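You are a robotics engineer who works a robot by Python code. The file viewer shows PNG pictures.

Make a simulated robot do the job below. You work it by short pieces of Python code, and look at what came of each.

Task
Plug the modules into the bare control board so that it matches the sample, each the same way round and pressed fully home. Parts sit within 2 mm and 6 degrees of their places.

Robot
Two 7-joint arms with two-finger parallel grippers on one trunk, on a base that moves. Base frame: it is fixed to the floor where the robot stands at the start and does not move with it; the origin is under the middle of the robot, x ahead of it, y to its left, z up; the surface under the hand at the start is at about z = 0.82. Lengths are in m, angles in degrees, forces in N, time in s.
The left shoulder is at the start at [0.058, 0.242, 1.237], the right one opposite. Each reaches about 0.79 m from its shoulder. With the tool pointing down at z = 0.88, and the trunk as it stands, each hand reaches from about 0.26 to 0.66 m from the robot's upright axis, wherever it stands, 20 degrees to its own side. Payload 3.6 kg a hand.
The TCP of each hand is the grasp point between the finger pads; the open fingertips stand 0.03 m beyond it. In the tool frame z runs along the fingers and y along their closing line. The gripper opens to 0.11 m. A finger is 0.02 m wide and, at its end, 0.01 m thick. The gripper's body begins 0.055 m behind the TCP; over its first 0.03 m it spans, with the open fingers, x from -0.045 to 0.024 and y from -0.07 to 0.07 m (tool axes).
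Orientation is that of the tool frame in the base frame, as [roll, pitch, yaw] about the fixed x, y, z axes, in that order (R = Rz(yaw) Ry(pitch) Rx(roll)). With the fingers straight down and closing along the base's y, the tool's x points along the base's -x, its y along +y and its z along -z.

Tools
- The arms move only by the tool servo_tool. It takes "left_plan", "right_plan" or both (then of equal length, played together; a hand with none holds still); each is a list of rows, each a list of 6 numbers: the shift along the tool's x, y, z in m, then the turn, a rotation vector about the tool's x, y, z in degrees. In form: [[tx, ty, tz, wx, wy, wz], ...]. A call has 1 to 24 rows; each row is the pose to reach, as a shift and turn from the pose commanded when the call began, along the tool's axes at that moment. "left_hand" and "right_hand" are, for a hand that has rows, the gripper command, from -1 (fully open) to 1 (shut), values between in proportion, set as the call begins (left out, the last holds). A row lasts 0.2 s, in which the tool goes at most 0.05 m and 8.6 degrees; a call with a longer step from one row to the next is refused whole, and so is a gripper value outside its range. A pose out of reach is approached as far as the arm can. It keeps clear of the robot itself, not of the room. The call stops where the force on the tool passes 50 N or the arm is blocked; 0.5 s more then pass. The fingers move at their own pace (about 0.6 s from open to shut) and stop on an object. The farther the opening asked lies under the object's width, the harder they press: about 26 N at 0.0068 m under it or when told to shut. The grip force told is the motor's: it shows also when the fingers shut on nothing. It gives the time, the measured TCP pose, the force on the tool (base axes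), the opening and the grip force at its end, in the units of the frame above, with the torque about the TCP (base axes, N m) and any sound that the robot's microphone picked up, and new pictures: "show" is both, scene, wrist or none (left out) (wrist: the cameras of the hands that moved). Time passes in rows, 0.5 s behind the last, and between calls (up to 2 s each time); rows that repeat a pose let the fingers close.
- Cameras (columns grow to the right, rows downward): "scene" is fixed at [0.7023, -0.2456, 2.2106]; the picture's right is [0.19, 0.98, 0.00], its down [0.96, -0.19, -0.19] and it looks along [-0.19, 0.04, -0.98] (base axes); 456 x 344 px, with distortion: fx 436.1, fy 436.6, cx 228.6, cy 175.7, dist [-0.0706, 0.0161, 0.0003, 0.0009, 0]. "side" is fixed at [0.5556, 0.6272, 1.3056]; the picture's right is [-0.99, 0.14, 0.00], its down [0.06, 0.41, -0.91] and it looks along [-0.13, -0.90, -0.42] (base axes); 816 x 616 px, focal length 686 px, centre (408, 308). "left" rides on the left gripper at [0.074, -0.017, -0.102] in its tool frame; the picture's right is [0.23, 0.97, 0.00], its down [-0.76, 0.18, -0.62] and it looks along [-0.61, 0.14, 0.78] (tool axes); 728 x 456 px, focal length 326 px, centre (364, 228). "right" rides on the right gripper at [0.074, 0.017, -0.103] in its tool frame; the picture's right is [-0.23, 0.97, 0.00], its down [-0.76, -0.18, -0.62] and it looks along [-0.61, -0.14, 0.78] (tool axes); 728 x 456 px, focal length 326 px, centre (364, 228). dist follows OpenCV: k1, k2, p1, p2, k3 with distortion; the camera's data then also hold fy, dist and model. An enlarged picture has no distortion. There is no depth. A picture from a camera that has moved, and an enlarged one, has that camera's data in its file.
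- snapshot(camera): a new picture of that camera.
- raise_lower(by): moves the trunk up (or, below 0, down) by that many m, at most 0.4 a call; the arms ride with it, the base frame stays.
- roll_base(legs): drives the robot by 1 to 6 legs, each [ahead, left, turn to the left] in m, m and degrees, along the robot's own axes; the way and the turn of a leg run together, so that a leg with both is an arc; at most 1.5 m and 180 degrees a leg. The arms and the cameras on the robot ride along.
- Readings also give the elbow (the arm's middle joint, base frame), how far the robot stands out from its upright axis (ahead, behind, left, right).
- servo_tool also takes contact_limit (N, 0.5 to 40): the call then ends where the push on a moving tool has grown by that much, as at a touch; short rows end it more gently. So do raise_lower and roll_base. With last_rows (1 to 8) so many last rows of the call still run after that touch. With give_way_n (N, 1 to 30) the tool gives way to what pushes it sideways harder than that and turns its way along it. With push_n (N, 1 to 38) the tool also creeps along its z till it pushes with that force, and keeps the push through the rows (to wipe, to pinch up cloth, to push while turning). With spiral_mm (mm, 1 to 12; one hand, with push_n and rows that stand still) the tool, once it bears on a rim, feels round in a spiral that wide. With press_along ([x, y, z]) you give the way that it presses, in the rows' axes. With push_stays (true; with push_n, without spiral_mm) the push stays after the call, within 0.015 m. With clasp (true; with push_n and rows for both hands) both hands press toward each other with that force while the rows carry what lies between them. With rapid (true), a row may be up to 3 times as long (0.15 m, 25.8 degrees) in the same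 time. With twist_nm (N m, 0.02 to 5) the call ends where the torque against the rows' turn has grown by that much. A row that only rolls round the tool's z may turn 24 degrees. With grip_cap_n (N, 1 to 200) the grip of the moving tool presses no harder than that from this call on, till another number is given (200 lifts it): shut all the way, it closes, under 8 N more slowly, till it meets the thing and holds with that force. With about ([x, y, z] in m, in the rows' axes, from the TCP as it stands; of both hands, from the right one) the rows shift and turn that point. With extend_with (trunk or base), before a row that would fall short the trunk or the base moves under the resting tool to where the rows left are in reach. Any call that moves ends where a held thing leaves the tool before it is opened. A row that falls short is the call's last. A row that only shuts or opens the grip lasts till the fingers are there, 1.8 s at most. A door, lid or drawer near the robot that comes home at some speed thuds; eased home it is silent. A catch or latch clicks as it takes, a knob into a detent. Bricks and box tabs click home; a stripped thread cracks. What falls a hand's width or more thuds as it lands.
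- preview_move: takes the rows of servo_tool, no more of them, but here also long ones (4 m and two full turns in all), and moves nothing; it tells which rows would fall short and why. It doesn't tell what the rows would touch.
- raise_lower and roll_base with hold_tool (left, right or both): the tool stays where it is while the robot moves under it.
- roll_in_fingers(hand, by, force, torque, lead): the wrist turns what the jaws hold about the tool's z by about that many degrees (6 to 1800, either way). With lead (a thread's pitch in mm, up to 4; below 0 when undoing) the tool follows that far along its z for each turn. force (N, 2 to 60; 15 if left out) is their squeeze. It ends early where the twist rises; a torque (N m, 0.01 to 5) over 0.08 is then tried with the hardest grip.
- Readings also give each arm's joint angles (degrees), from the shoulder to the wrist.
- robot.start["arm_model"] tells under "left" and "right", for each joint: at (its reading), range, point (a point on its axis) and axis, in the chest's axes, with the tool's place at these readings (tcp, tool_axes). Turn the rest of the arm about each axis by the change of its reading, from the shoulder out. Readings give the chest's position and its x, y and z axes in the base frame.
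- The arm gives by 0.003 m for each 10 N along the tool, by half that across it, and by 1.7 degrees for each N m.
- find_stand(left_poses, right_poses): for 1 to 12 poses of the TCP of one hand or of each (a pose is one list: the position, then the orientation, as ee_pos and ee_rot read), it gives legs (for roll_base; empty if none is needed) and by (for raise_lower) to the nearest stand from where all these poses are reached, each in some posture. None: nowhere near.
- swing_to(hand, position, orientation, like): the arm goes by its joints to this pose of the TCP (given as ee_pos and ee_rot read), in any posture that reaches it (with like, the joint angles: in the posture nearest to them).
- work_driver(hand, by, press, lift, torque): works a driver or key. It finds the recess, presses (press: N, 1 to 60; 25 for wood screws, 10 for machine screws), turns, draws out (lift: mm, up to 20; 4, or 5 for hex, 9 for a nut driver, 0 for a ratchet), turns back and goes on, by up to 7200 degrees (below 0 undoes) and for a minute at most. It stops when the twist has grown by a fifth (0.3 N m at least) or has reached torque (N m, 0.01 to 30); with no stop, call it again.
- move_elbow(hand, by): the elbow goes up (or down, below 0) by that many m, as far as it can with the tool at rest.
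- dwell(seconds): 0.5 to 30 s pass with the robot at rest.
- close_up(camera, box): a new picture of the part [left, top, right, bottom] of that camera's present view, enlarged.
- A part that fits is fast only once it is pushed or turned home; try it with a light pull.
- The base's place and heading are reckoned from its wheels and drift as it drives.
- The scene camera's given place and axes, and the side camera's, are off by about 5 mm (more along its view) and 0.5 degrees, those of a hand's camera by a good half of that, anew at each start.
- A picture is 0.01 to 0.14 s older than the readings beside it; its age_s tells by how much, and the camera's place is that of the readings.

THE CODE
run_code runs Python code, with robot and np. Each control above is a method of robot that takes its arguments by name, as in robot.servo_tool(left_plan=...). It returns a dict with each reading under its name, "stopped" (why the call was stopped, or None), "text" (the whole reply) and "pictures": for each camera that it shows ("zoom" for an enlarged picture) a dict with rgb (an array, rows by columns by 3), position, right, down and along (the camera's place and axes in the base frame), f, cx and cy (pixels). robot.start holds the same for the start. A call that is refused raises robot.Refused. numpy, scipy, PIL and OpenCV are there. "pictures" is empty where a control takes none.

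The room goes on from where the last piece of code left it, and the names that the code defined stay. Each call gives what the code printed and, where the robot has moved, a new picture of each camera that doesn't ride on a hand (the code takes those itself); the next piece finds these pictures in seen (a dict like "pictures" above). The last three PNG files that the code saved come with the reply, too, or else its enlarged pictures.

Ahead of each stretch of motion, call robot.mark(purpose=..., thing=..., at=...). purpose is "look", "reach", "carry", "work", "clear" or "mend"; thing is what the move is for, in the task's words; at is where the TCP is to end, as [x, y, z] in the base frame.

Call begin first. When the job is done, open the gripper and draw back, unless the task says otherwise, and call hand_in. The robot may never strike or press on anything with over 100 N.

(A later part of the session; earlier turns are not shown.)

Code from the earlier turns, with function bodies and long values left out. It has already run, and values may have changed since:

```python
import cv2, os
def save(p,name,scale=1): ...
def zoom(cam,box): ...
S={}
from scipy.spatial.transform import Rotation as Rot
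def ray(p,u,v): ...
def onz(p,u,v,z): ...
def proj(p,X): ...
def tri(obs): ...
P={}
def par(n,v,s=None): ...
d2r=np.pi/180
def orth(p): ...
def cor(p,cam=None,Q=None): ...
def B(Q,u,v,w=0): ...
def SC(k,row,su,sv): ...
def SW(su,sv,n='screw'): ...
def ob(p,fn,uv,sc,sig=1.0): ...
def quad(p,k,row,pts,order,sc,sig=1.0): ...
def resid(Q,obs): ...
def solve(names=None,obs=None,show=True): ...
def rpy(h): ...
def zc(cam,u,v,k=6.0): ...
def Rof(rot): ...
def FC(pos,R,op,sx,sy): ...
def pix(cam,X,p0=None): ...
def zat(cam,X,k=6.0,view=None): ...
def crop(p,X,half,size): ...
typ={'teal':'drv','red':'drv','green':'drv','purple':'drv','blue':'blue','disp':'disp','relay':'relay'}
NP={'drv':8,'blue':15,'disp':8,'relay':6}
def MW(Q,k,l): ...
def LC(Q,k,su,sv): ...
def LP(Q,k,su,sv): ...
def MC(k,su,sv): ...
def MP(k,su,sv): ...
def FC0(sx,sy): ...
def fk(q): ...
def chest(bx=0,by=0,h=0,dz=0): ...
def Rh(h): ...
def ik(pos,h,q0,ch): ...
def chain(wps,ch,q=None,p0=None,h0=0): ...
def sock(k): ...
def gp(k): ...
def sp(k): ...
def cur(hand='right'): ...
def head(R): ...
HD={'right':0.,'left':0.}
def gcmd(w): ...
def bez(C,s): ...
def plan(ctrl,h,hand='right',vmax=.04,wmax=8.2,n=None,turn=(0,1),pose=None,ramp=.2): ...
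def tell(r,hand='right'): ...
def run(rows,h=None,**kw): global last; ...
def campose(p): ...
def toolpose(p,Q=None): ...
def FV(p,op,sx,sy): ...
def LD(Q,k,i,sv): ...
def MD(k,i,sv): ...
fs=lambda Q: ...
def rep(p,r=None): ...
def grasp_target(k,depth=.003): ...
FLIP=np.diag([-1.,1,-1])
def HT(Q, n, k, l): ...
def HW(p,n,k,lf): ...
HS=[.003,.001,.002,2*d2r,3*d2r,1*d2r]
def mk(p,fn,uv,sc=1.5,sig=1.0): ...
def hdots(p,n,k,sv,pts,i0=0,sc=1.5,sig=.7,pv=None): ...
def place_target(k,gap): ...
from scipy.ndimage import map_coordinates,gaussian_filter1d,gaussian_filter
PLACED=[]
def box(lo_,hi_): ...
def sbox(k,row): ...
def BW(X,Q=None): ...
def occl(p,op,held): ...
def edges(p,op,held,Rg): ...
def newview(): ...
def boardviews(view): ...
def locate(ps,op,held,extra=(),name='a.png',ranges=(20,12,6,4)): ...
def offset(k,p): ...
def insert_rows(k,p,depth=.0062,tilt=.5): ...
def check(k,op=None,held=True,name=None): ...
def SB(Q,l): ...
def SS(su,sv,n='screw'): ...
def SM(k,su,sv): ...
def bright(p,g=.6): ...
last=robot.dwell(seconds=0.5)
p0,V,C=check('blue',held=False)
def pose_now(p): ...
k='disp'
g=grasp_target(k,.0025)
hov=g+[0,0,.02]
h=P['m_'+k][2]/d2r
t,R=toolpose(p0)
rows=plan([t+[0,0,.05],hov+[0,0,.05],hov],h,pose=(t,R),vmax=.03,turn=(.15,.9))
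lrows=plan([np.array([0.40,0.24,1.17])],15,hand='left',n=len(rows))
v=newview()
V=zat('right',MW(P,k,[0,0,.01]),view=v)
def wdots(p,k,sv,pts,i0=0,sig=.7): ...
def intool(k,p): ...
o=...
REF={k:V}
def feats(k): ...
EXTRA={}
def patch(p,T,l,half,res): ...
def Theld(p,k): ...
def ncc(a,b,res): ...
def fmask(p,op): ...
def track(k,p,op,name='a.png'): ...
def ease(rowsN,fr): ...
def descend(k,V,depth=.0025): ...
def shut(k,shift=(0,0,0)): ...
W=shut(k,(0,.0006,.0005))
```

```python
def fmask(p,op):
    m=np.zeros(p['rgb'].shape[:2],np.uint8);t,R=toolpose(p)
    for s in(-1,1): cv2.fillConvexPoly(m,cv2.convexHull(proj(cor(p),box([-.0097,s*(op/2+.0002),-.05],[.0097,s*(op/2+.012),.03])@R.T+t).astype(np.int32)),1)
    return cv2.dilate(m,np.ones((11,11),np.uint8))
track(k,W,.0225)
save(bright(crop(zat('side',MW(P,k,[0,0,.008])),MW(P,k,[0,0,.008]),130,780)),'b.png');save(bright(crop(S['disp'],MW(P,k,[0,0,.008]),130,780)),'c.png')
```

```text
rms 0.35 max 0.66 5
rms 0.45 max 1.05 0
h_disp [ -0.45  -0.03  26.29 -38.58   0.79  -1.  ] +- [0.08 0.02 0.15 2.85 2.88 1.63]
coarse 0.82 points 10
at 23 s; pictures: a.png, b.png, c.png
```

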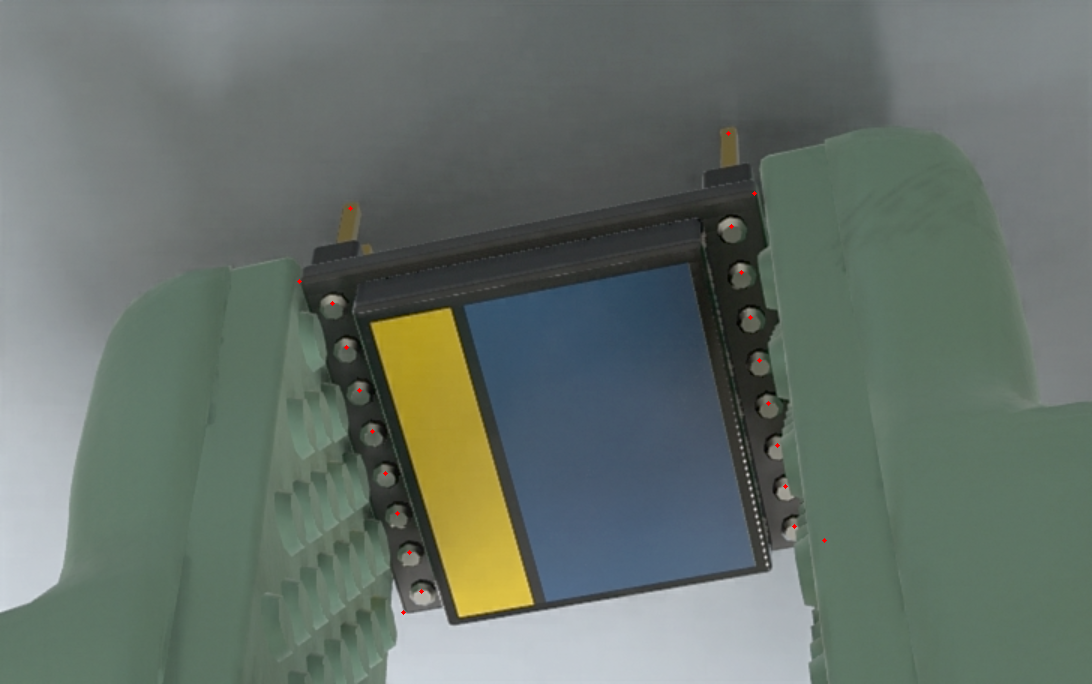

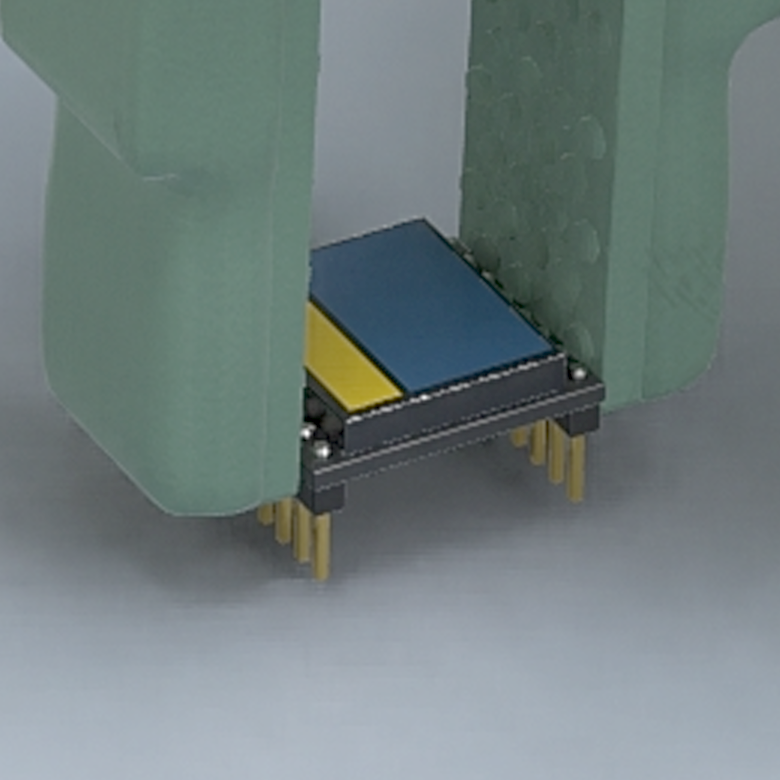

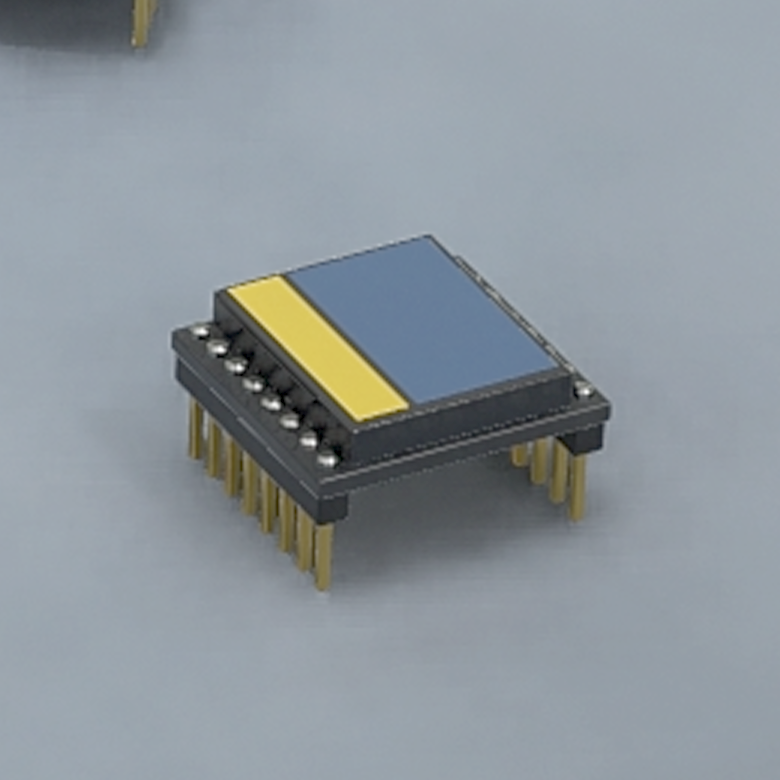

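```python
def soft_end(rows):
    a,b=np.array(rows[-2]),np.array(rows[-1]);return rows[:-1]+[[float(x) for x in a*.25+b*.75],rows[-1]]
def held_pose(k):
    # tool pose from where the module stood
    p,R=campose(W);pr,_=cur();g=MW(P,k,[0,0,P['d_'+typ[k]][2]+.0007])-R@P['h_'+k][:3];return g,R
def hover_check(k):
    v=newview();p0,ps=boardviews(v);op=last['right_gripper_width'];V=zc('right',366,172);V['view']=v;track(k,V,op)
    locate(ps,op,k,name='b.png',ranges=(28,20,12,6,4));rep(p0);offset(k,p0)
    save(bright(crop(zat('side',sock(k)),sock(k),130,780),.7),'c.png');return p0
g,h=place_target(k,.005);t,R=held_pose(k)
rows=soft_end(plan([t+[0,0,.075],g+[0,0,.055],g],h,pose=(t,R),vmax=.03,turn=(.1,.85)));print(plan.pts)
robot.mark(purpose='carry',thing='display module',at=[float(v) for v in g-[0,0,.011]])
run(rows,h);p0=hover_check(k)
```

```text
[[  0.3669  -0.0767   0.8614 106.6026]
 [  0.368   -0.084    0.8776 106.352 ]
 [  0.3713  -0.1051   0.895  103.3999]
 [  0.3754  -0.1312   0.9061 100.845 ]
 [  0.3797  -0.1587   0.913   98.5511]
 [  0.3842  -0.1868   0.9168  96.3682]
 [  0.3886  -0.2151   0.918   94.1913]
 [  0.3931  -0.2434   0.9164  91.9141]
 [  0.3974  -0.2713   0.9114  89.372 ]
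 [  0.4014  -0.2965   0.9008  86.5986]
 [  0.4032  -0.3078   0.8874  86.5986]
 [  0.4033  -0.3087   0.8815  86.5986]]
25.5 None ee_pos=[0.4036, -0.3101, 0.8843] ee_rot=[-179.9, -0.3, -93.3] contact_force=[0.4, -0.9, -1.2] torque=[-0.02, 0.0, 0.02] gripper_width=0.0225 finger_force=26.5 joint angles=[43.3, 58.1, -55.1, 111.1, 95.6, -106.4, -7.7] [0.039, 0.0001, 1.2393]
  > right joints allow a turn about the tool's z of: [180.0, -160.0]
rms 0.25 max 0.45 4
rms 0.56 max 1.39 0
h_disp [ -0.38   0.01  26.15 -42.03   5.05  -3.49] +- [0.12 0.02 0.21 3.87 3.63 2.06]
coarse 0.58 points 10
edges 395 median 0.13 bias 0.08 view [-1.06 -0.72 -1.01 -4.24  1.56  2.32]
fit [ 0.4043 -0.3092  0.8831] [-179.99   -0.07  -93.18] | pic [ 0.4037 -0.3083  0.8824] [-179.89   -0.34  -93.13] | read [0.4036, -0.3101, 0.8843] [-179.9, -0.3, -93.3]
pin tips from socket mouth (along, across, up) mm [-0.61 -0.93  6.73] turn [2.39 0.37 0.36]
at 26 s; pictures: scene, side, a.png, b.png, c.png
```

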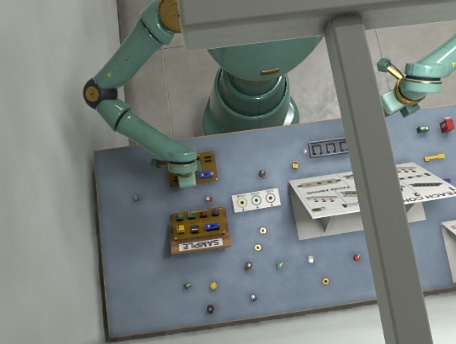

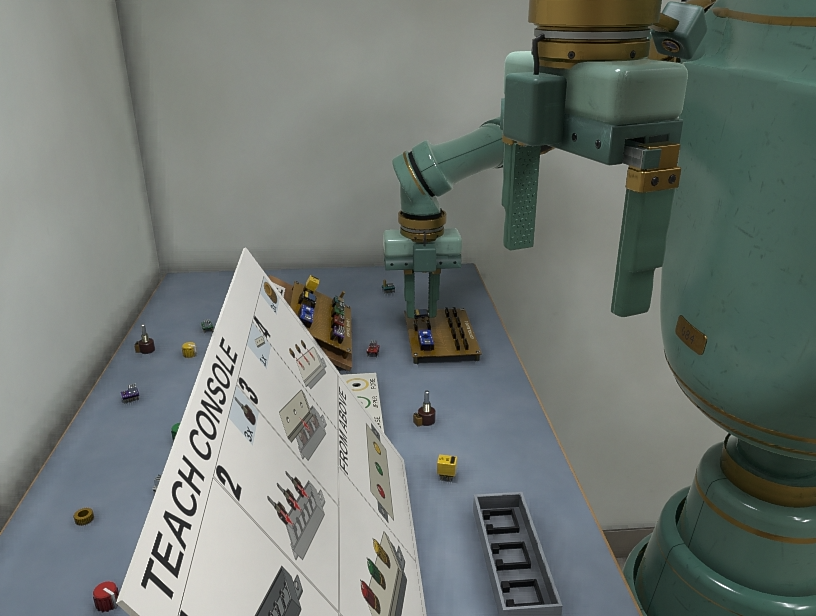

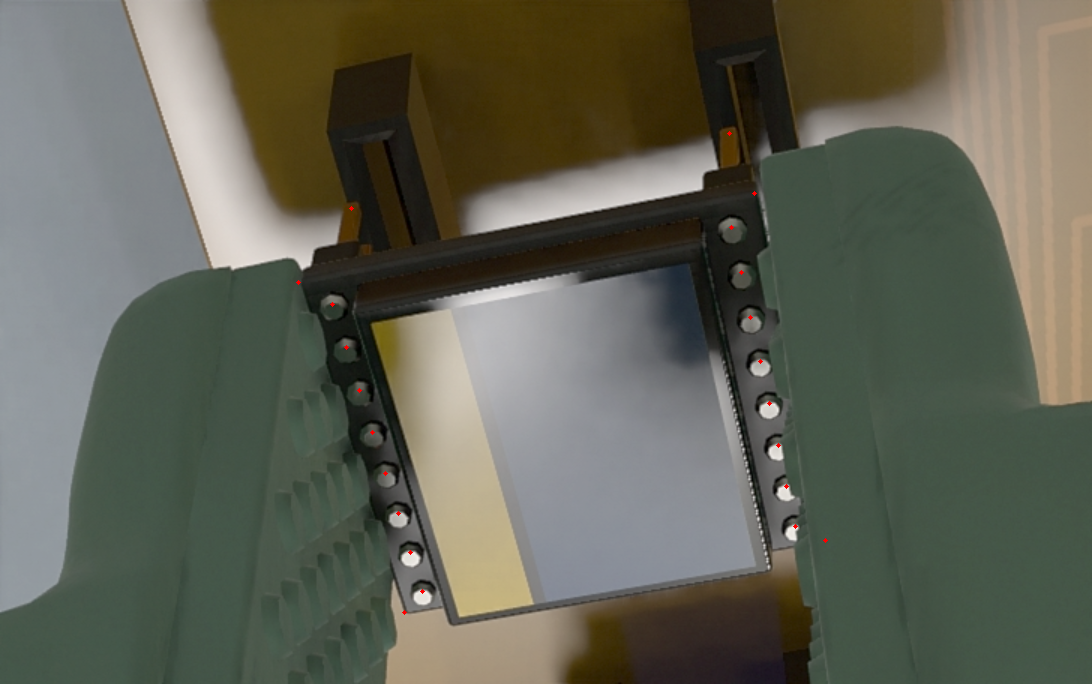

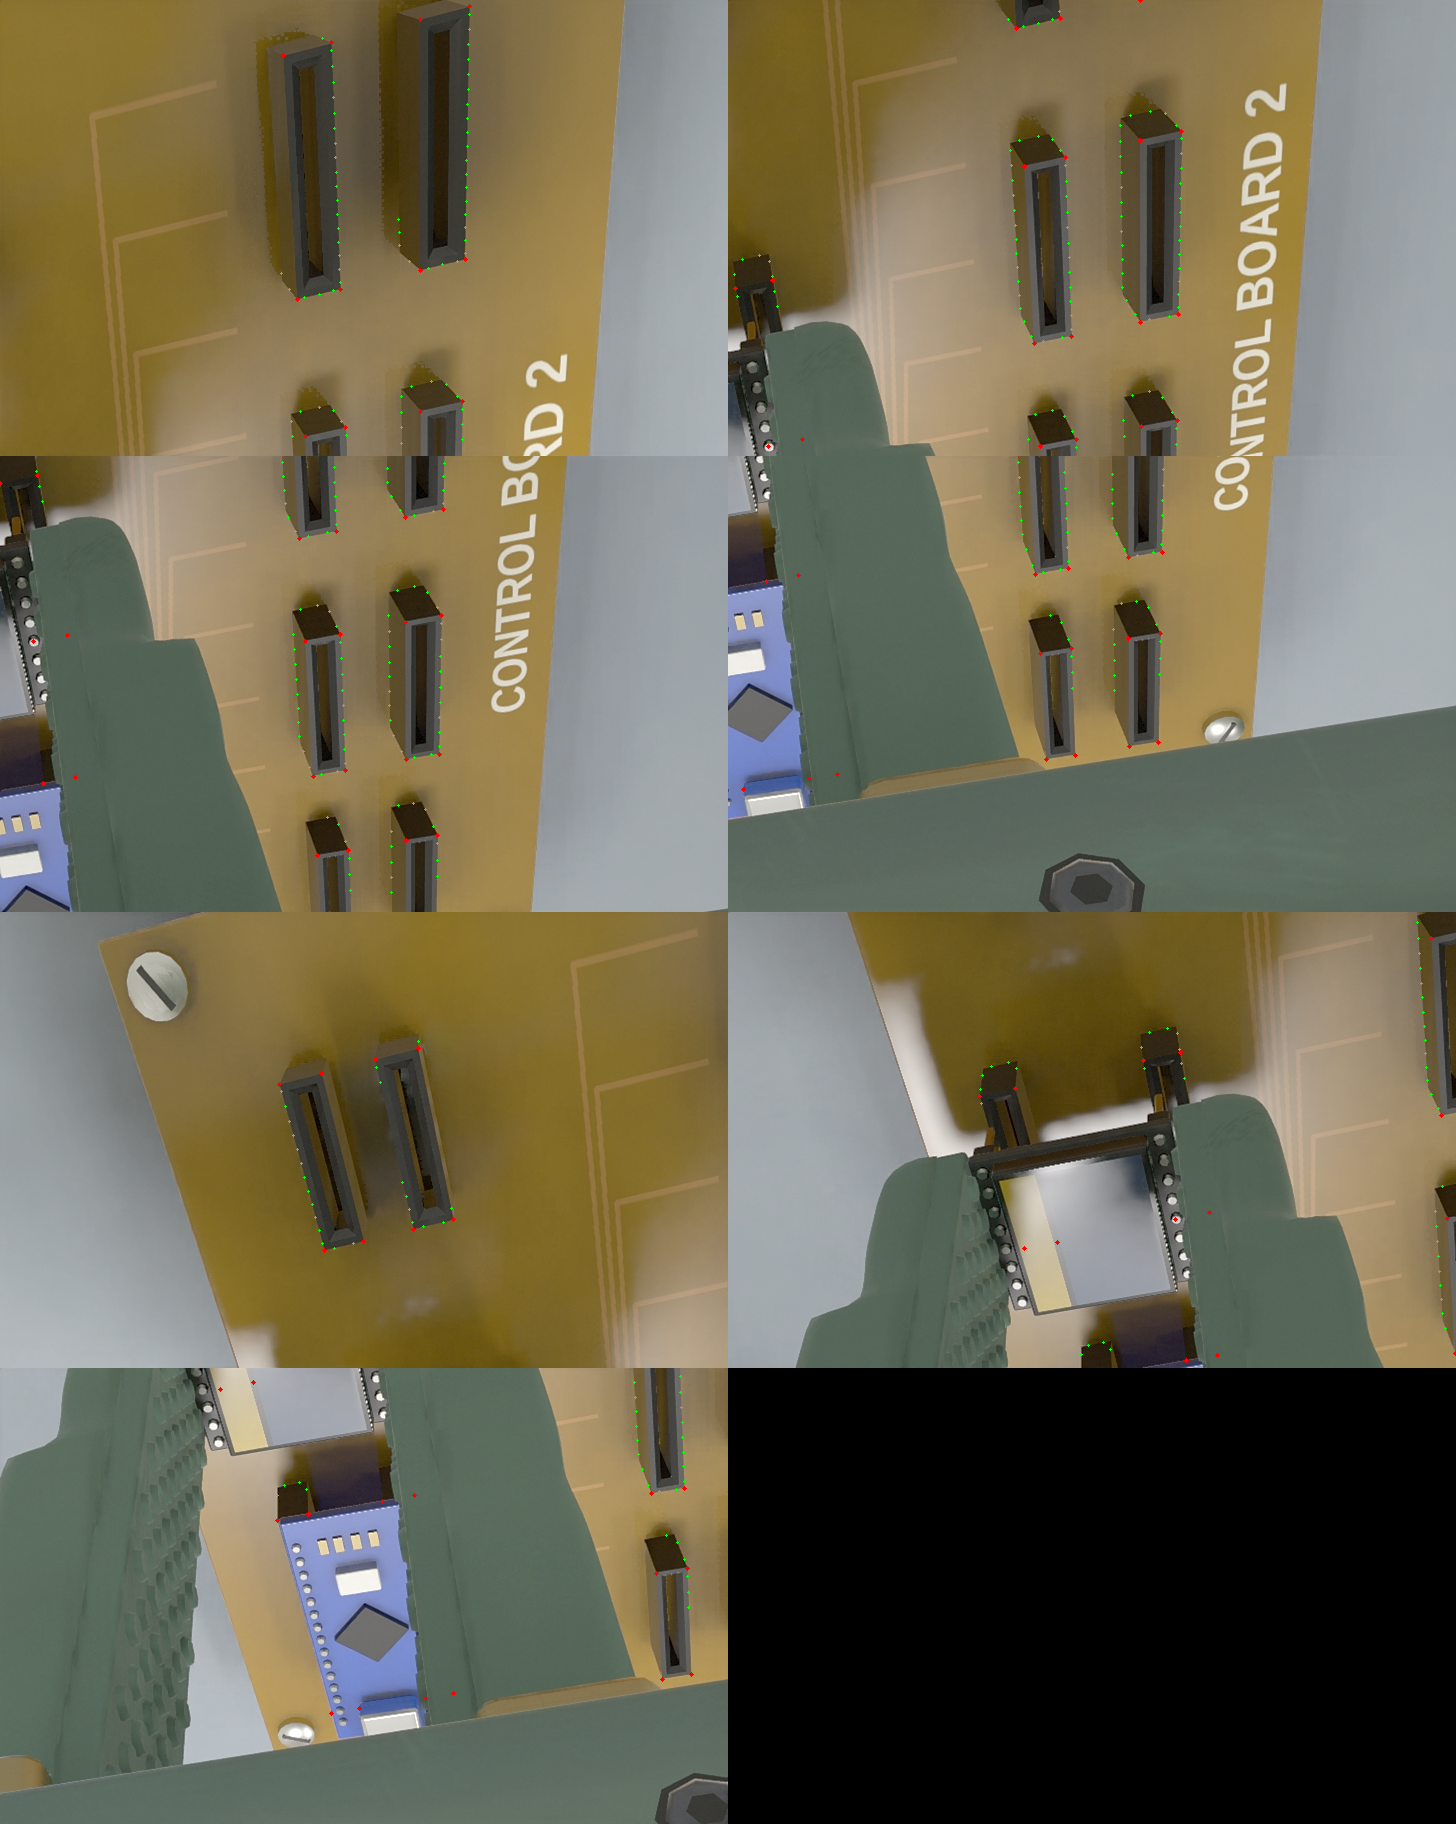

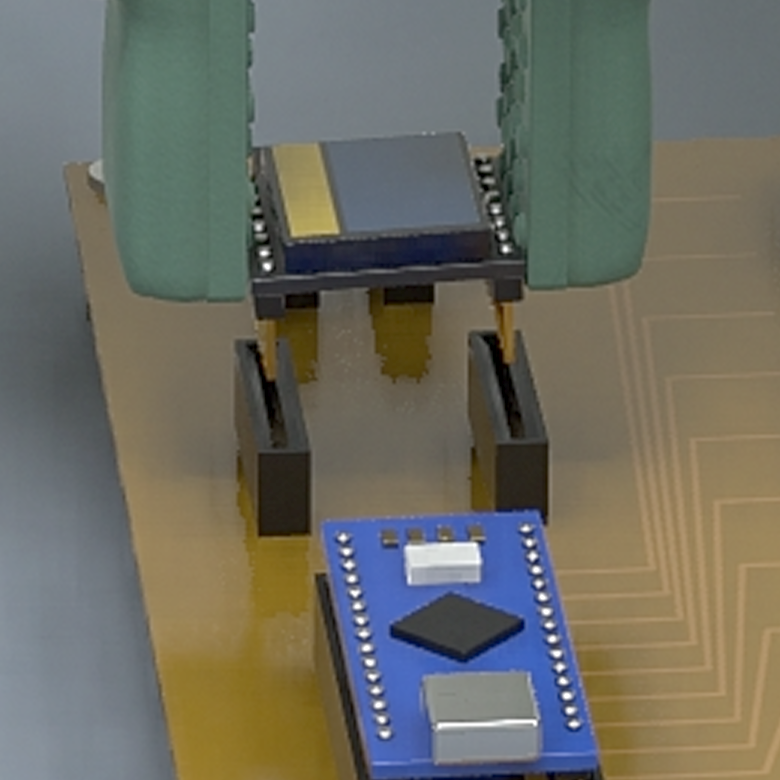

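```python
def state(k,name='a.png'):
    v=newview();p0,ps=boardviews(v);op=last['right_gripper_width'];V=zc('right',366,172);V['view']=v;track(k,V,op,name)
    locate(ps,op,k,name=None,ranges=(28,20,12,6,4));rep(p0);e=offset(k,p0)
    save(bright(crop(zat('side',sock(k)),sock(k),100,800),.6),'c.png');return p0,e[0]
def plug(k,p0,tilt=.6,force=20):
    rows,ab=insert_rows(k,p0,tilt=tilt)
    robot.mark(purpose='work',thing=NAME[k],at=[float(v) for v in place_target(k,-.006)[0]])
    run(rows,about=ab,contact_limit=5);p0,e=state(k)
    if e[2]<-.0012 and np.abs(e[:2]).max()<.0007:
        run([[0.]*6]*5,push_n=force);p0,e=state(k)
    else: print('NOT IN')
    return p0
NAME={'disp':'display module','relay':'relay module','teal':'teal module','red':'red module','green':'green module','purple':'purple module','blue':'blue module'}
p0=plug(k,p0)
```

```text
pin tips from socket mouth (along, across, up) mm [-0.61 -0.93  6.73] turn [2.39 0.37 0.36]
27.3 stopped in row 7 (right hand): the force on the tool changed by as much as was asked; the commanded pose now lies on the row's line, as far along as the tool got ee_pos=[0.4023, -0.3083, 0.8775] ee_rot=[-178.2, 0.0, -93.7] contact_force=[2.5, -0.4, -0.6] torque=[-0.04, -0.08, 0.01] gripper_width=0.0225 finger_force=26.2 joint angles=[41.4, 58.5, -54.8, 112.1, 92.1, -103.5, -7.9] [0.0385, 0.0005, 1.2386]
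  > right joints allow a turn about the tool's z of: [180.0, -160.0]
  > stopped in row 7 (right hand): the force on the tool changed by as much as was asked; the commanded pose now lies on the row's line, as far along as the tool got
rms 1.61 max 4.71 0
rms 2.13 max 9.65 12
h_disp [ -0.74  -0.09  26.76 -28.53  -3.36   1.48] +- [0.09 0.02 0.16 3.71 4.01 1.79]
coarse 0.69 points 13
edges 358 median 0.14 bias 0.07 view [-1.36 -1.15  0.64 -4.73  2.15  3.88]
fit [ 0.4022 -0.3085  0.8757] [-178.35    0.19  -93.74] | pic [ 0.4012 -0.3082  0.8765] [-178.19   -0.13  -93.65] | read [0.4023, -0.3083, 0.8775] [-178.2, 0.0, -93.7]
pin tips from socket mouth (along, across, up) mm [ 0.61 -0.14 -1.24] turn [-0.01 -0.39 -0.48]
28.6 None ee_pos=[0.4028, -0.3083, 0.8726] ee_rot=[-178.2, 0.0, -94.0] contact_force=[0.4, -2.2, 21.5] torque=[-0.01, 0.1, 0.02] gripper_width=0.0225 finger_force=25.9 joint angles=[40.8, 58.1, -54.7, 111.1, 91.1, -102.5, -8.9] [0.0366, 0.0017, 1.2388]
  > right joints allow a turn about the tool's z of: [180.0, -160.0]
  > heard: snap
rms 0.4 max 0.9 5
rms 0.34 max 0.76 3
h_disp [ -0.58  -0.03  26.48 -37.73  -0.7   -1.5 ] +- [0.08 0.02 0.14 3.55 3.57 1.6 ]
coarse 0.69 points 13
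edges 346 median 0.14 bias 0.08 view [-0.51 -2.   -0.4  -3.6   1.31  2.16]
fit [ 0.4021 -0.3088  0.8706] [-178.25    0.23  -93.75] | pic [ 0.4022 -0.3074  0.8713] [-178.17   -0.    -93.71] | read [0.4028, -0.3083, 0.8726] [-178.2, 0.0, -94.0]
pin tips from socket mouth (along, across, up) mm [ 0.09  0.03 -6.02] turn [ 0.41 -0.27 -0.32]
at 29 s; pictures: scene, side, a.png, c.png
```

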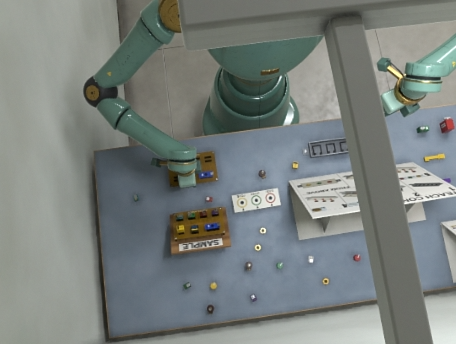

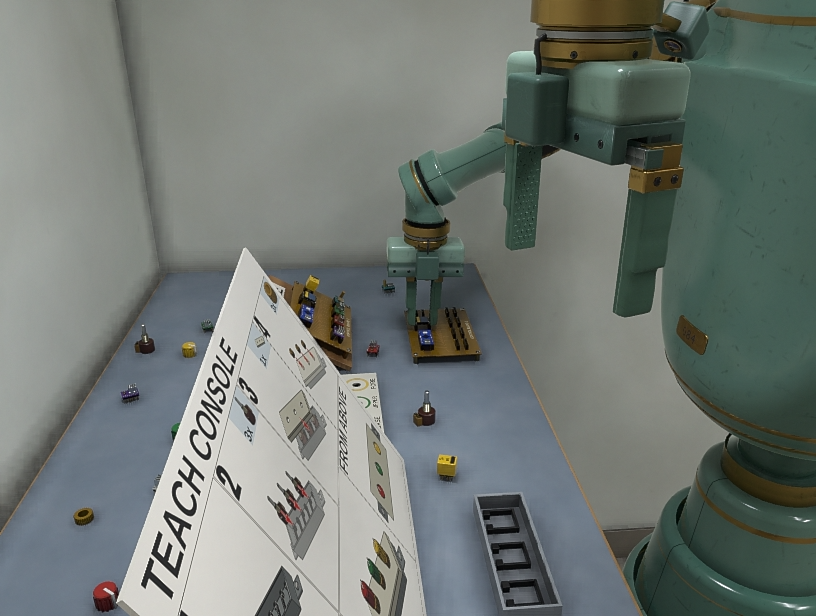

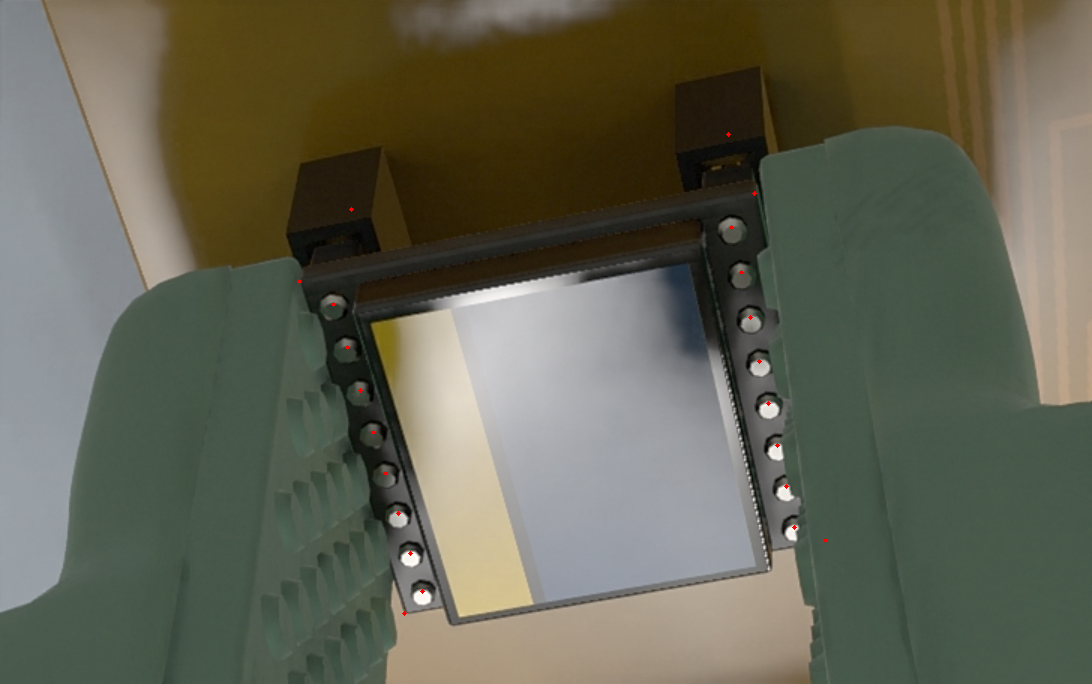

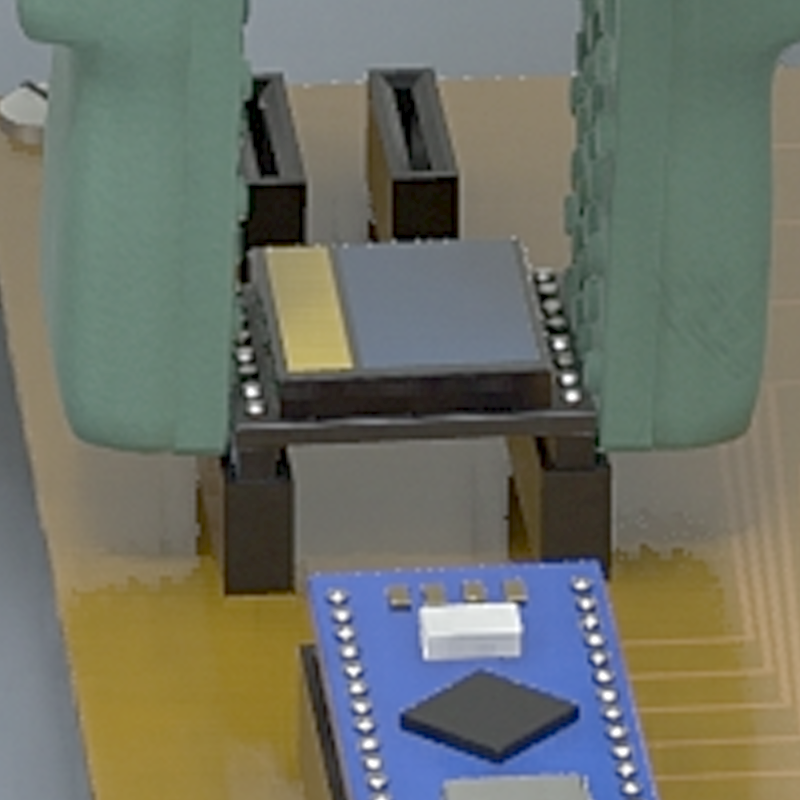

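```python
def pull_release(k,w,up=None):
    F=last['right_contact_force'][2];up=up or F/2300+.0012
    run([[0,0,-float(up*f),0,0,0] for f in (.4,.75,.93,1)]);p0,e=state(k,None)
    if e[2]>-.0054: print('CAME UP');return p0
    robot.mark(purpose='clear',thing=NAME[k],at=[float(v) for v in toolpose(p0)[0]])
    run([[0.]*6],right_hand=gcmd(w));par('h_'+k,P['h_'+k]+[0,0,.001,0,0,0],[.003,.003,.003,.05,.05,.05]);p0,e=state(k);PLACED.append(k);return p0
p0=pull_release(k,.032)
```

```text
29.7 None ee_pos=[0.4028, -0.3083, 0.8726] ee_rot=[-178.3, 0.0, -93.9] contact_force=[3.8, -0.1, -7.3] torque=[-0.01, -0.15, 0.0] gripper_width=0.0225 finger_force=26.5 joint angles=[40.9, 58.3, -54.9, 111.6, 91.3, -102.7, -8.4] [0.0395, -0.0004, 1.2394]
  > right joints allow a turn about the tool's z of: [180.0, -160.0]
rms 0.28 max 0.54 4
rms 0.38 max 0.76 3
h_disp [ -0.59  -0.05  26.51 -37.53  -1.91  -1.1 ] +- [0.16 0.03 0.27 5.44 6.11 2.42]
coarse 0.69 points 9
edges 346 median 0.15 bias 0.1 view [-0.54 -2.09 -0.23 -3.93  1.34  1.98]
fit [ 0.4022 -0.3089  0.8706] [-178.37    0.26  -93.76] | pic [ 0.4022 -0.3074  0.8715] [-178.29    0.01  -93.72] | read [0.4028, -0.3083, 0.8726] [-178.3, 0.0, -93.9]
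pin tips from socket mouth (along, across, up) mm [ 0.12  0.05 -6.04] turn [ 0.52 -0.37 -0.35]
31.3 None ee_pos=[0.4029, -0.3082, 0.8726] ee_rot=[-178.3, 0.0, -93.9] contact_force=[0.5, 0.4, 0.1] torque=[0.02, -0.05, -0.02] gripper_width=0.0324 finger_force=0.0 joint angles=[41.0, 58.2, -54.9, 111.4, 91.3, -102.7, -8.5] [0.0382, -0.0005, 1.2397]
  > right joints allow a turn about the tool's z of: [180.0, -160.0]
rms 2.47 max 12.2 17
rms 2.48 max 12.34 17
h_disp [ -0.51  -0.18  26.47 -36.52  -2.2    0.34] +- [0.06 0.01 0.1  2.36 2.49 1.14]
coarse 0.63 points 20
edges 306 median 0.14 bias 0.08 view [-0.09 -2.57  0.33 -2.8   2.38  3.42]
fit [ 0.4021 -0.3088  0.8707] [-178.38    0.2   -93.77] | pic [ 0.4027 -0.3074  0.8724] [-178.2    -0.01  -93.71] | read [0.4029, -0.3082, 0.8726] [-178.3, 0.0, -93.9]
pin tips from socket mouth (along, across, up) mm [ 0.07  0.06 -5.94] turn [ 0.47 -0.32 -0.44]
at 31 s; pictures: scene, side, a.png, c.png
```

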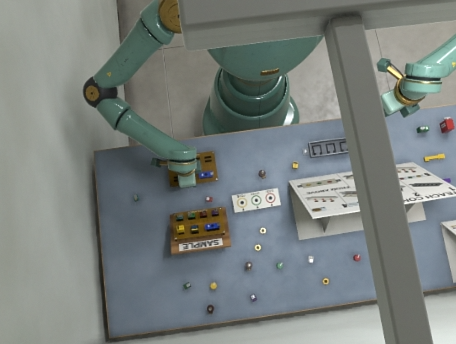

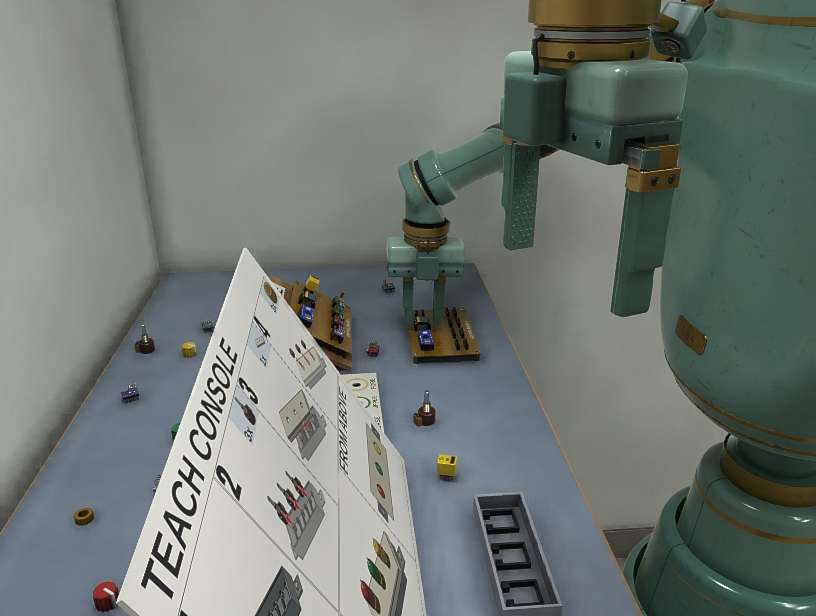

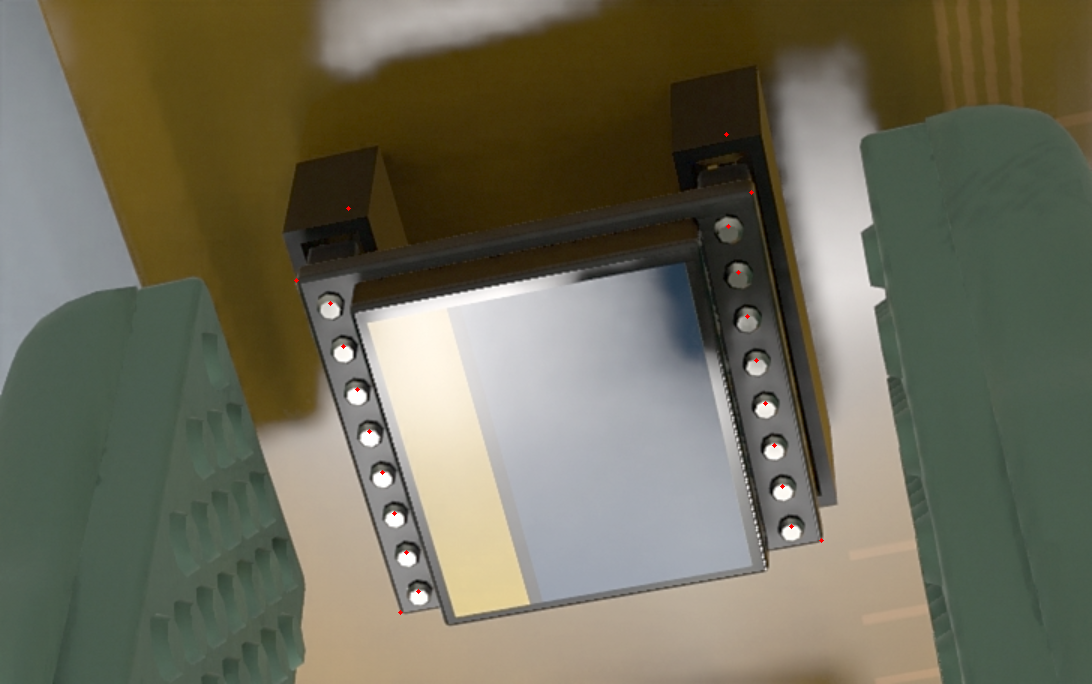

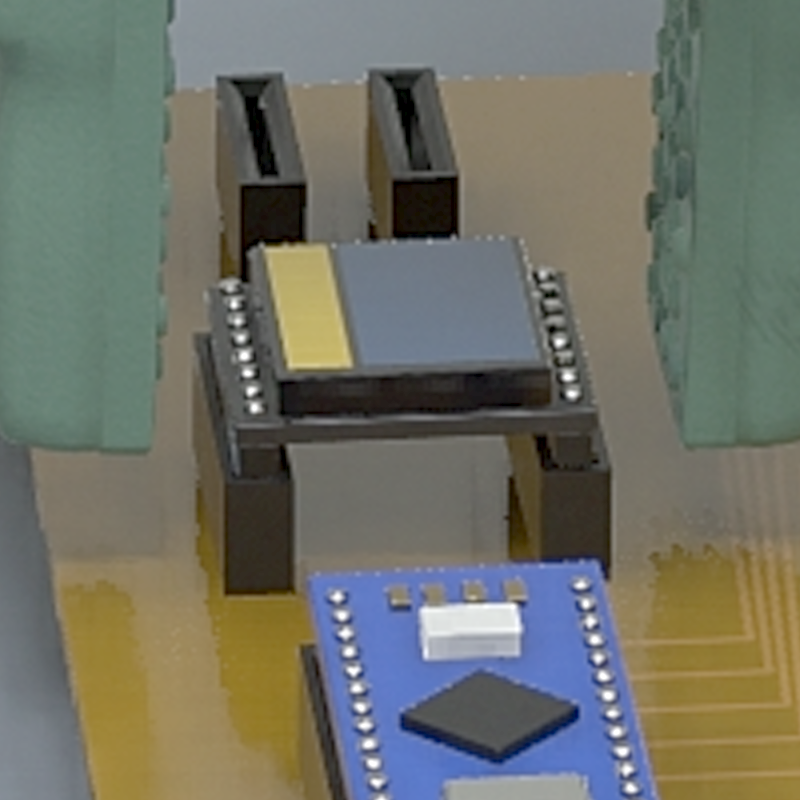

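```python
def reach(k,h,depth,above,ups=(.06,.05),w=.03,turn=(.12,.9),vmax=.035,go=True):
    g=grasp_target(k,depth);hov=g+[0,0,above];t,R=toolpose(p0)
    rows=soft_end(plan([t+[0,0,ups[0]],hov+[0,0,ups[1]],hov],h,pose=(t,R),vmax=vmax,turn=turn));print(plan.pts)
    pv=robot.preview_move(right_plan=rows)['text'];print(pv)
    if not go or not pv.startswith('every row'): return None
    robot.mark(purpose='reach',thing=NAME[k],at=[float(v) for v in g])
    run(rows,h,right_hand=gcmd(w))
    V=zat('right',MW(P,k,[0,0,P['d_'+typ[k]][2]-.002]),view=newview());save(bright(V,.7),'a.png',1.5);return V
k='relay';V=reach(k,P['m_'+k][2]/d2r,.010,.025,ups=(.075,.075),w=.032)
```

```text
[[  0.4021  -0.3083   0.8755  86.2317]
 [  0.4026  -0.302    0.8883  86.2317]
 [  0.4037  -0.2892   0.8996  82.8518]
 [  0.4051  -0.2723   0.9088  75.1324]
 [  0.4069  -0.2501   0.9172  67.0046]
 [  0.409   -0.2244   0.9241  58.8767]
 [  0.4114  -0.196    0.9295  50.7489]
 [  0.4139  -0.1659   0.9333  42.621 ]
 [  0.4164  -0.135    0.9355  34.4932]
 [  0.419   -0.1041   0.9361  26.3654]
 [  0.4215  -0.0742   0.935   18.2375]
 [  0.4238  -0.0461   0.9321  10.1097]
 [  0.4259  -0.0209   0.9275   1.9818]
 [  0.4276   0.0007   0.921   -6.146 ]
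 [  0.429    0.0169   0.9132 -13.8654]
 [  0.4298   0.027    0.905  -18.7148]
 [  0.4304   0.0337   0.8924 -18.7148]
 [  0.4304   0.0342   0.8876 -18.7148]]
every row is in reach
35.6 None ee_pos=[0.4301, 0.0345, 0.8901] ee_rot=[-179.7, -0.2, 161.6] contact_force=[0.0, -0.9, 0.2] torque=[0.03, 0.0, 0.02] gripper_width=0.0324 finger_force=0.1 joint angles=[67.4, 4.4, -82.5, 82.1, 97.2, -110.9, 130.0] [0.0382, -0.0003, 1.2396]
  > right joints allow a turn about the tool's z of: [40.0, -300.0]
at 36 s; pictures: scene, side, a.png
```

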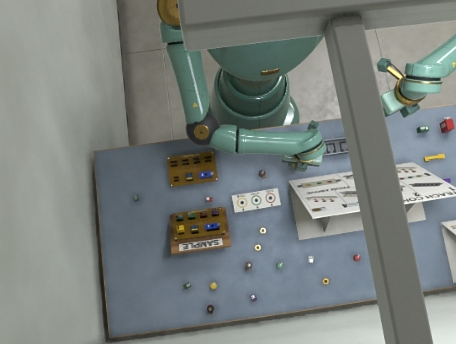

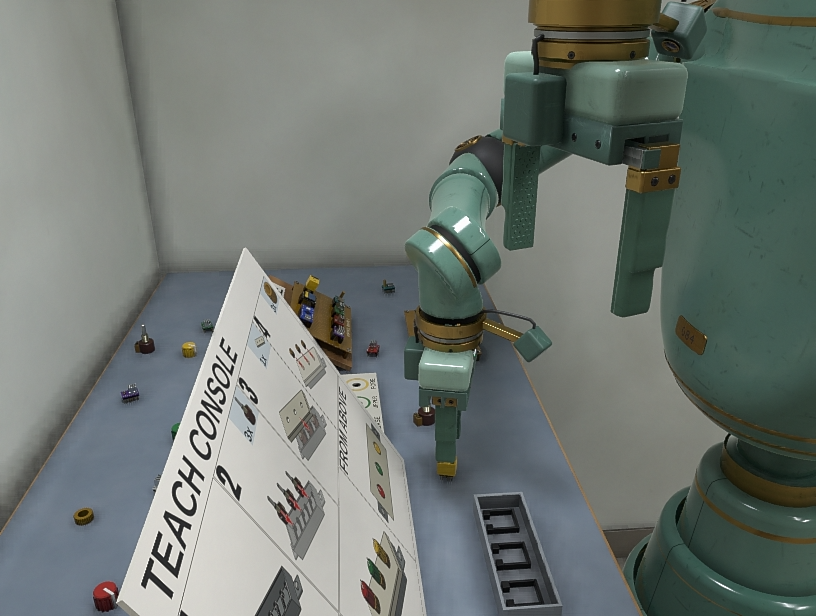

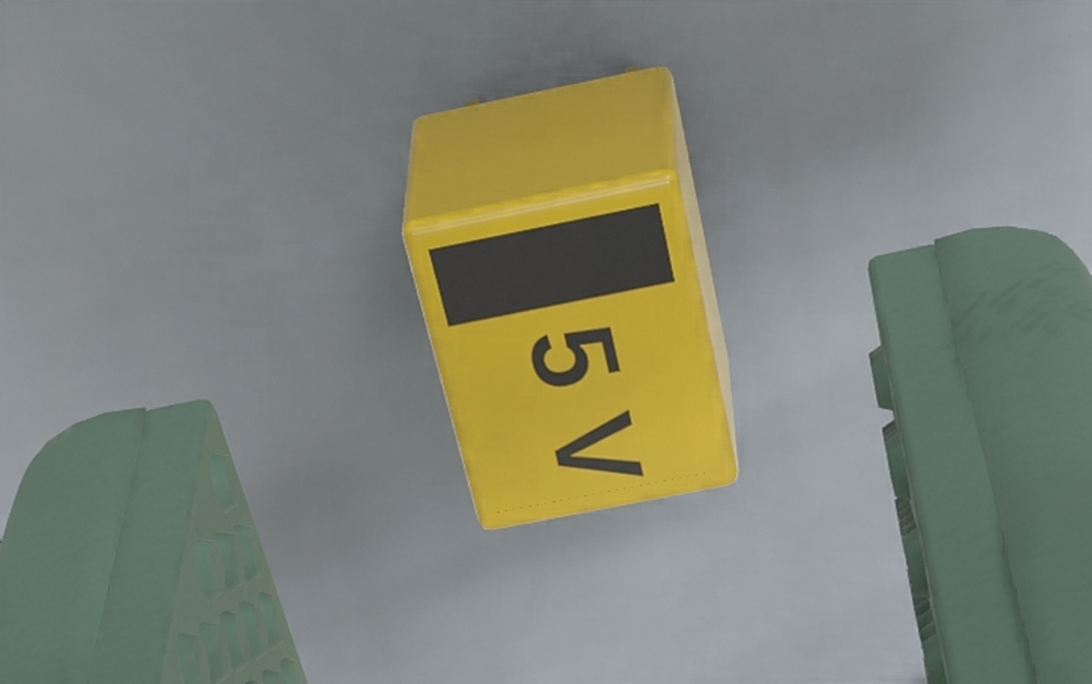

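```python
v=V['view']
par('rb',[.008],.0002);par('d_relay',[.02,.0153,.0241],[.0003,.0004,.0002])
def LB(Q,su,sv): return np.r_[LC(Q,'relay',su,sv)[:2],Q['rb'][0]]
o=[mk(V,MC(k,*s),uv,1.5,2) for s,uv in[((-1,-1),(400,228)),((-1,1),(678,171)),((1,1),(739,486)),((1,-1),(481,533))]]
o+=[mk(V,lambda Q:MW(Q,'relay',LB(Q,-1,-1)),(414,116),1.5,2),mk(V,lambda Q:MW(Q,'relay',LB(Q,-1,1)),(670,63),1.5,2)]
solve([v,'d_relay','rb'],o);rep(V);intool(k,V)
X=MW(P,k,[0,0,.025]);C=crop(zat('side',X),X,170,1020);save(bright(C,.7),'a.png')
for sx in(-1,1):
    for sy in(-1,1): print(sx,sy,proj(cor(C),FV(V,.0324,sx,sy)(P)),proj(cor(C),MC(k,sx,sy)(P)))
```

```text
rms 0.42 max 0.72 5
v30 [-1.5   0.08 -0.53  0.78 -0.64 -2.55] +- [0.56 0.61 1.25 3.15 3.18 3.09]
d_relay [19.82 15.58 24.02] +- [0.2  0.17 0.19]
rb [8.07] +- [0.19]
fit [0.4298 0.0349 0.8895] [-179.55   -0.25  161.75] | pic [0.4309 0.0361 0.8891] [-179.66   -0.18  161.66] | read [0.4301, 0.0345, 0.8901] [-179.7, -0.2, 161.6]
module top in tool mm [-1.05 -0.13 46.97] [-0.45 -0.25  0.47]
-1 -1 [[409.985  113.4709]] [[688.1007 463.745 ]]
-1 1 [[332.3891 454.9038]] [[656.538  621.2128]]
1 -1 [[723.0052 144.6713]] [[366.113  427.4985]]
1 1 [[658.2511 488.9059]] [[328.6664 583.5767]]
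at 36 s; pictures: a.png
```

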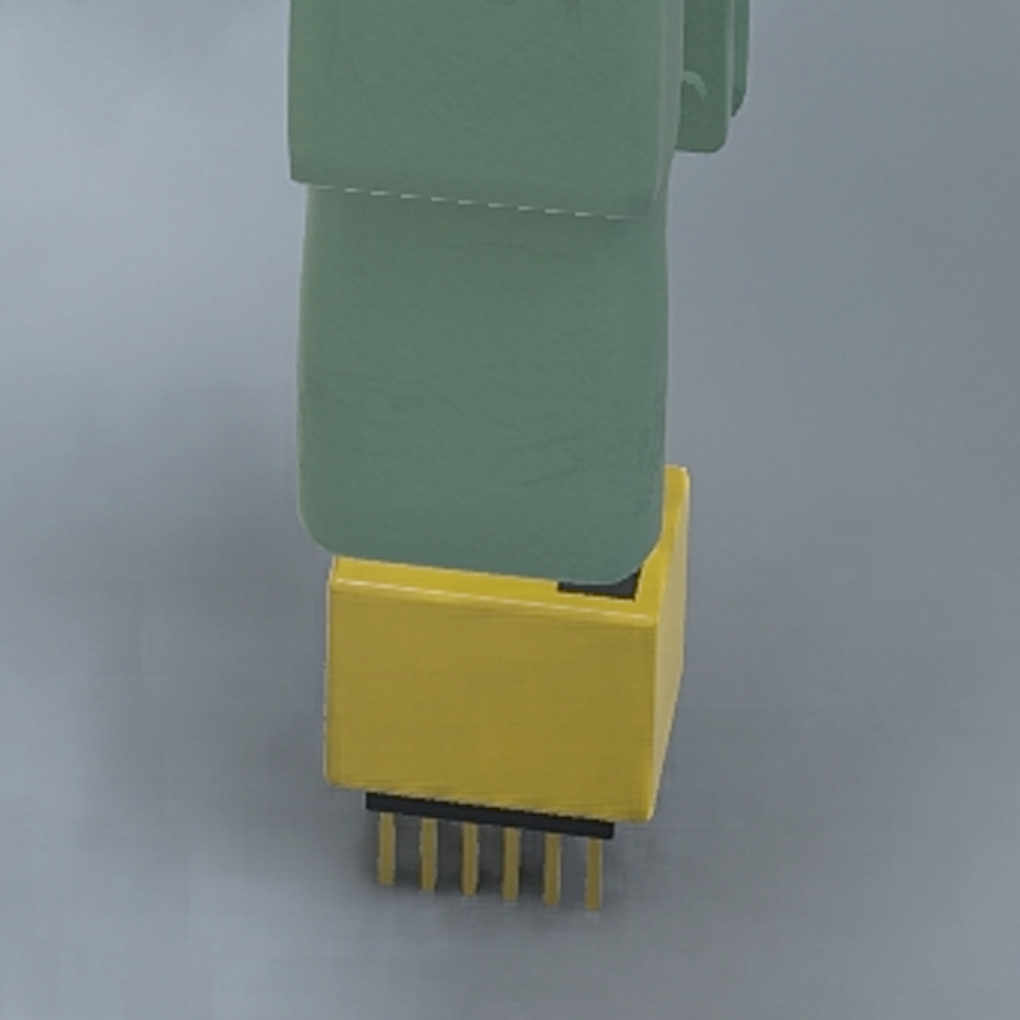

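```python
o+=[mk(C,FV(V,.0324,1,-1),(726,154),1,2)]+[mk(C,MC(k,*s),uv,1,2.5) for s,uv in[((1,1),(327,585)),((-1,1),(656,621)),((-1,-1),(691,466))]]
o+=[mk(C,lambda Q,s=s:MW(Q,'relay',LB(Q,*s)),uv,1,2.5) for s,uv in[((1,1),(324,788)),((-1,1),(651,825))]]+[mk(C,MP(k,1,1),(386,882),1,2),mk(C,MP(k,-1,1),(594,907),1,2)]
solve([v,'d_relay','rb','m_relay'],o);rep(V);intool(k,V)
def local(k,p,uv,z):
    X=onz(cor(p),uv[0]/1.5,uv[1]/1.5,P['zt'][0]+z);return Rot.from_euler('z',-P['m_'+k][2]).apply(X-MW(P,k,[0,0,0]))
FEAT_RELAY=[local(k,V,uv,P['d_relay'][2]) for uv in[(428,250),(659,204),(675,282),(448,326),(556,457),(631,413),(642,472),(610,328),(540,360),(618,372)]]+[LC(P,k,*s) for s in[(-1,-1),(-1,1),(1,1),(1,-1)]]+[LB(P,-1,-1),LB(P,-1,1)]
print(np.array(FEAT_RELAY[:4])*1000)
REF[k]=V
W=descend(k,V,.010)
assert np.abs(P['h_'+k][:3]-[0,0,.02]).max()<.0025
W=shut(k)
```

```text
rms 0.59 max 1.76 11
v30 [-1.52 -0.79 -0.11 -2.88 -1.95  1.66] +- [0.58 0.51 0.23 3.08 3.28 3.08]
d_relay [19.92 15.47 23.89] +- [0.1  0.12 0.12]
rb [8.5] +- [0.16]
m_relay [ 430.32   34.11 -336.38] +- [0.06 0.12 5.16]
fit [0.4296 0.0348 0.8889] [-179.59   -0.02  161.52] | pic [0.4309 0.0361 0.8891] [-179.66   -0.18  161.66] | read [0.4301, 0.0345, 0.8901] [-179.7, -0.2, 161.6]
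module top in tool mm [-0.88 -0.1  46.52] [-0.41 -0.02  0.79]
[[-8.3769 -6.5944 23.8866]
 [-8.3516  6.4633 23.8866]
 [-3.6196  6.466  23.8866]
 [-3.663  -6.5783 23.8866]]
[-0.0009 -0.0002  0.0265 -0.4085 -0.0179  0.7895]
36.7 None ee_pos=[0.4314, 0.0349, 0.8624] ee_rot=[179.9, -0.3, 160.7] contact_force=[0.4, -0.3, 0.3] torque=[-0.03, 0.03, 0.04] gripper_width=0.0324 finger_force=0.1 joint angles=[63.7, 3.9, -81.7, 79.4, 92.2, -108.1, 127.1] [0.0382, -0.0004, 1.2398]
  > right joints allow a turn about the tool's z of: [40.0, -300.0]
rms 0.96 max 3.16 11
rms 1.0 max 3.14 11
h_relay [-0.4  -0.66 20.27  3.89 -3.76  2.36] +- [0.07 0.02 0.12 1.76 1.78 1.32]
coarse 0.96 points 15
37.7 None ee_pos=[0.4322, 0.0342, 0.8624] ee_rot=[179.9, -0.3, 160.7] contact_force=[0.7, 1.1, -1.1] torque=[-0.01, 0.02, 0.03] gripper_width=0.0149 finger_force=26.0 joint angles=[63.6, 3.9, -81.7, 79.1, 92.1, -108.0, 126.9] [0.0382, -0.0003, 1.2398]
  > right joints allow a turn about the tool's z of: [40.0, -300.0]
rms 0.44 max 1.57 1
rms 0.19 max 0.43 8
h_relay [-0.14 -0.02 18.8  -2.3  -1.96  1.93] +- [0.1  0.02 0.16 2.12 2.46 1.91]
coarse 0.9 points 9
at 38 s; pictures: scene, side, a.png
```

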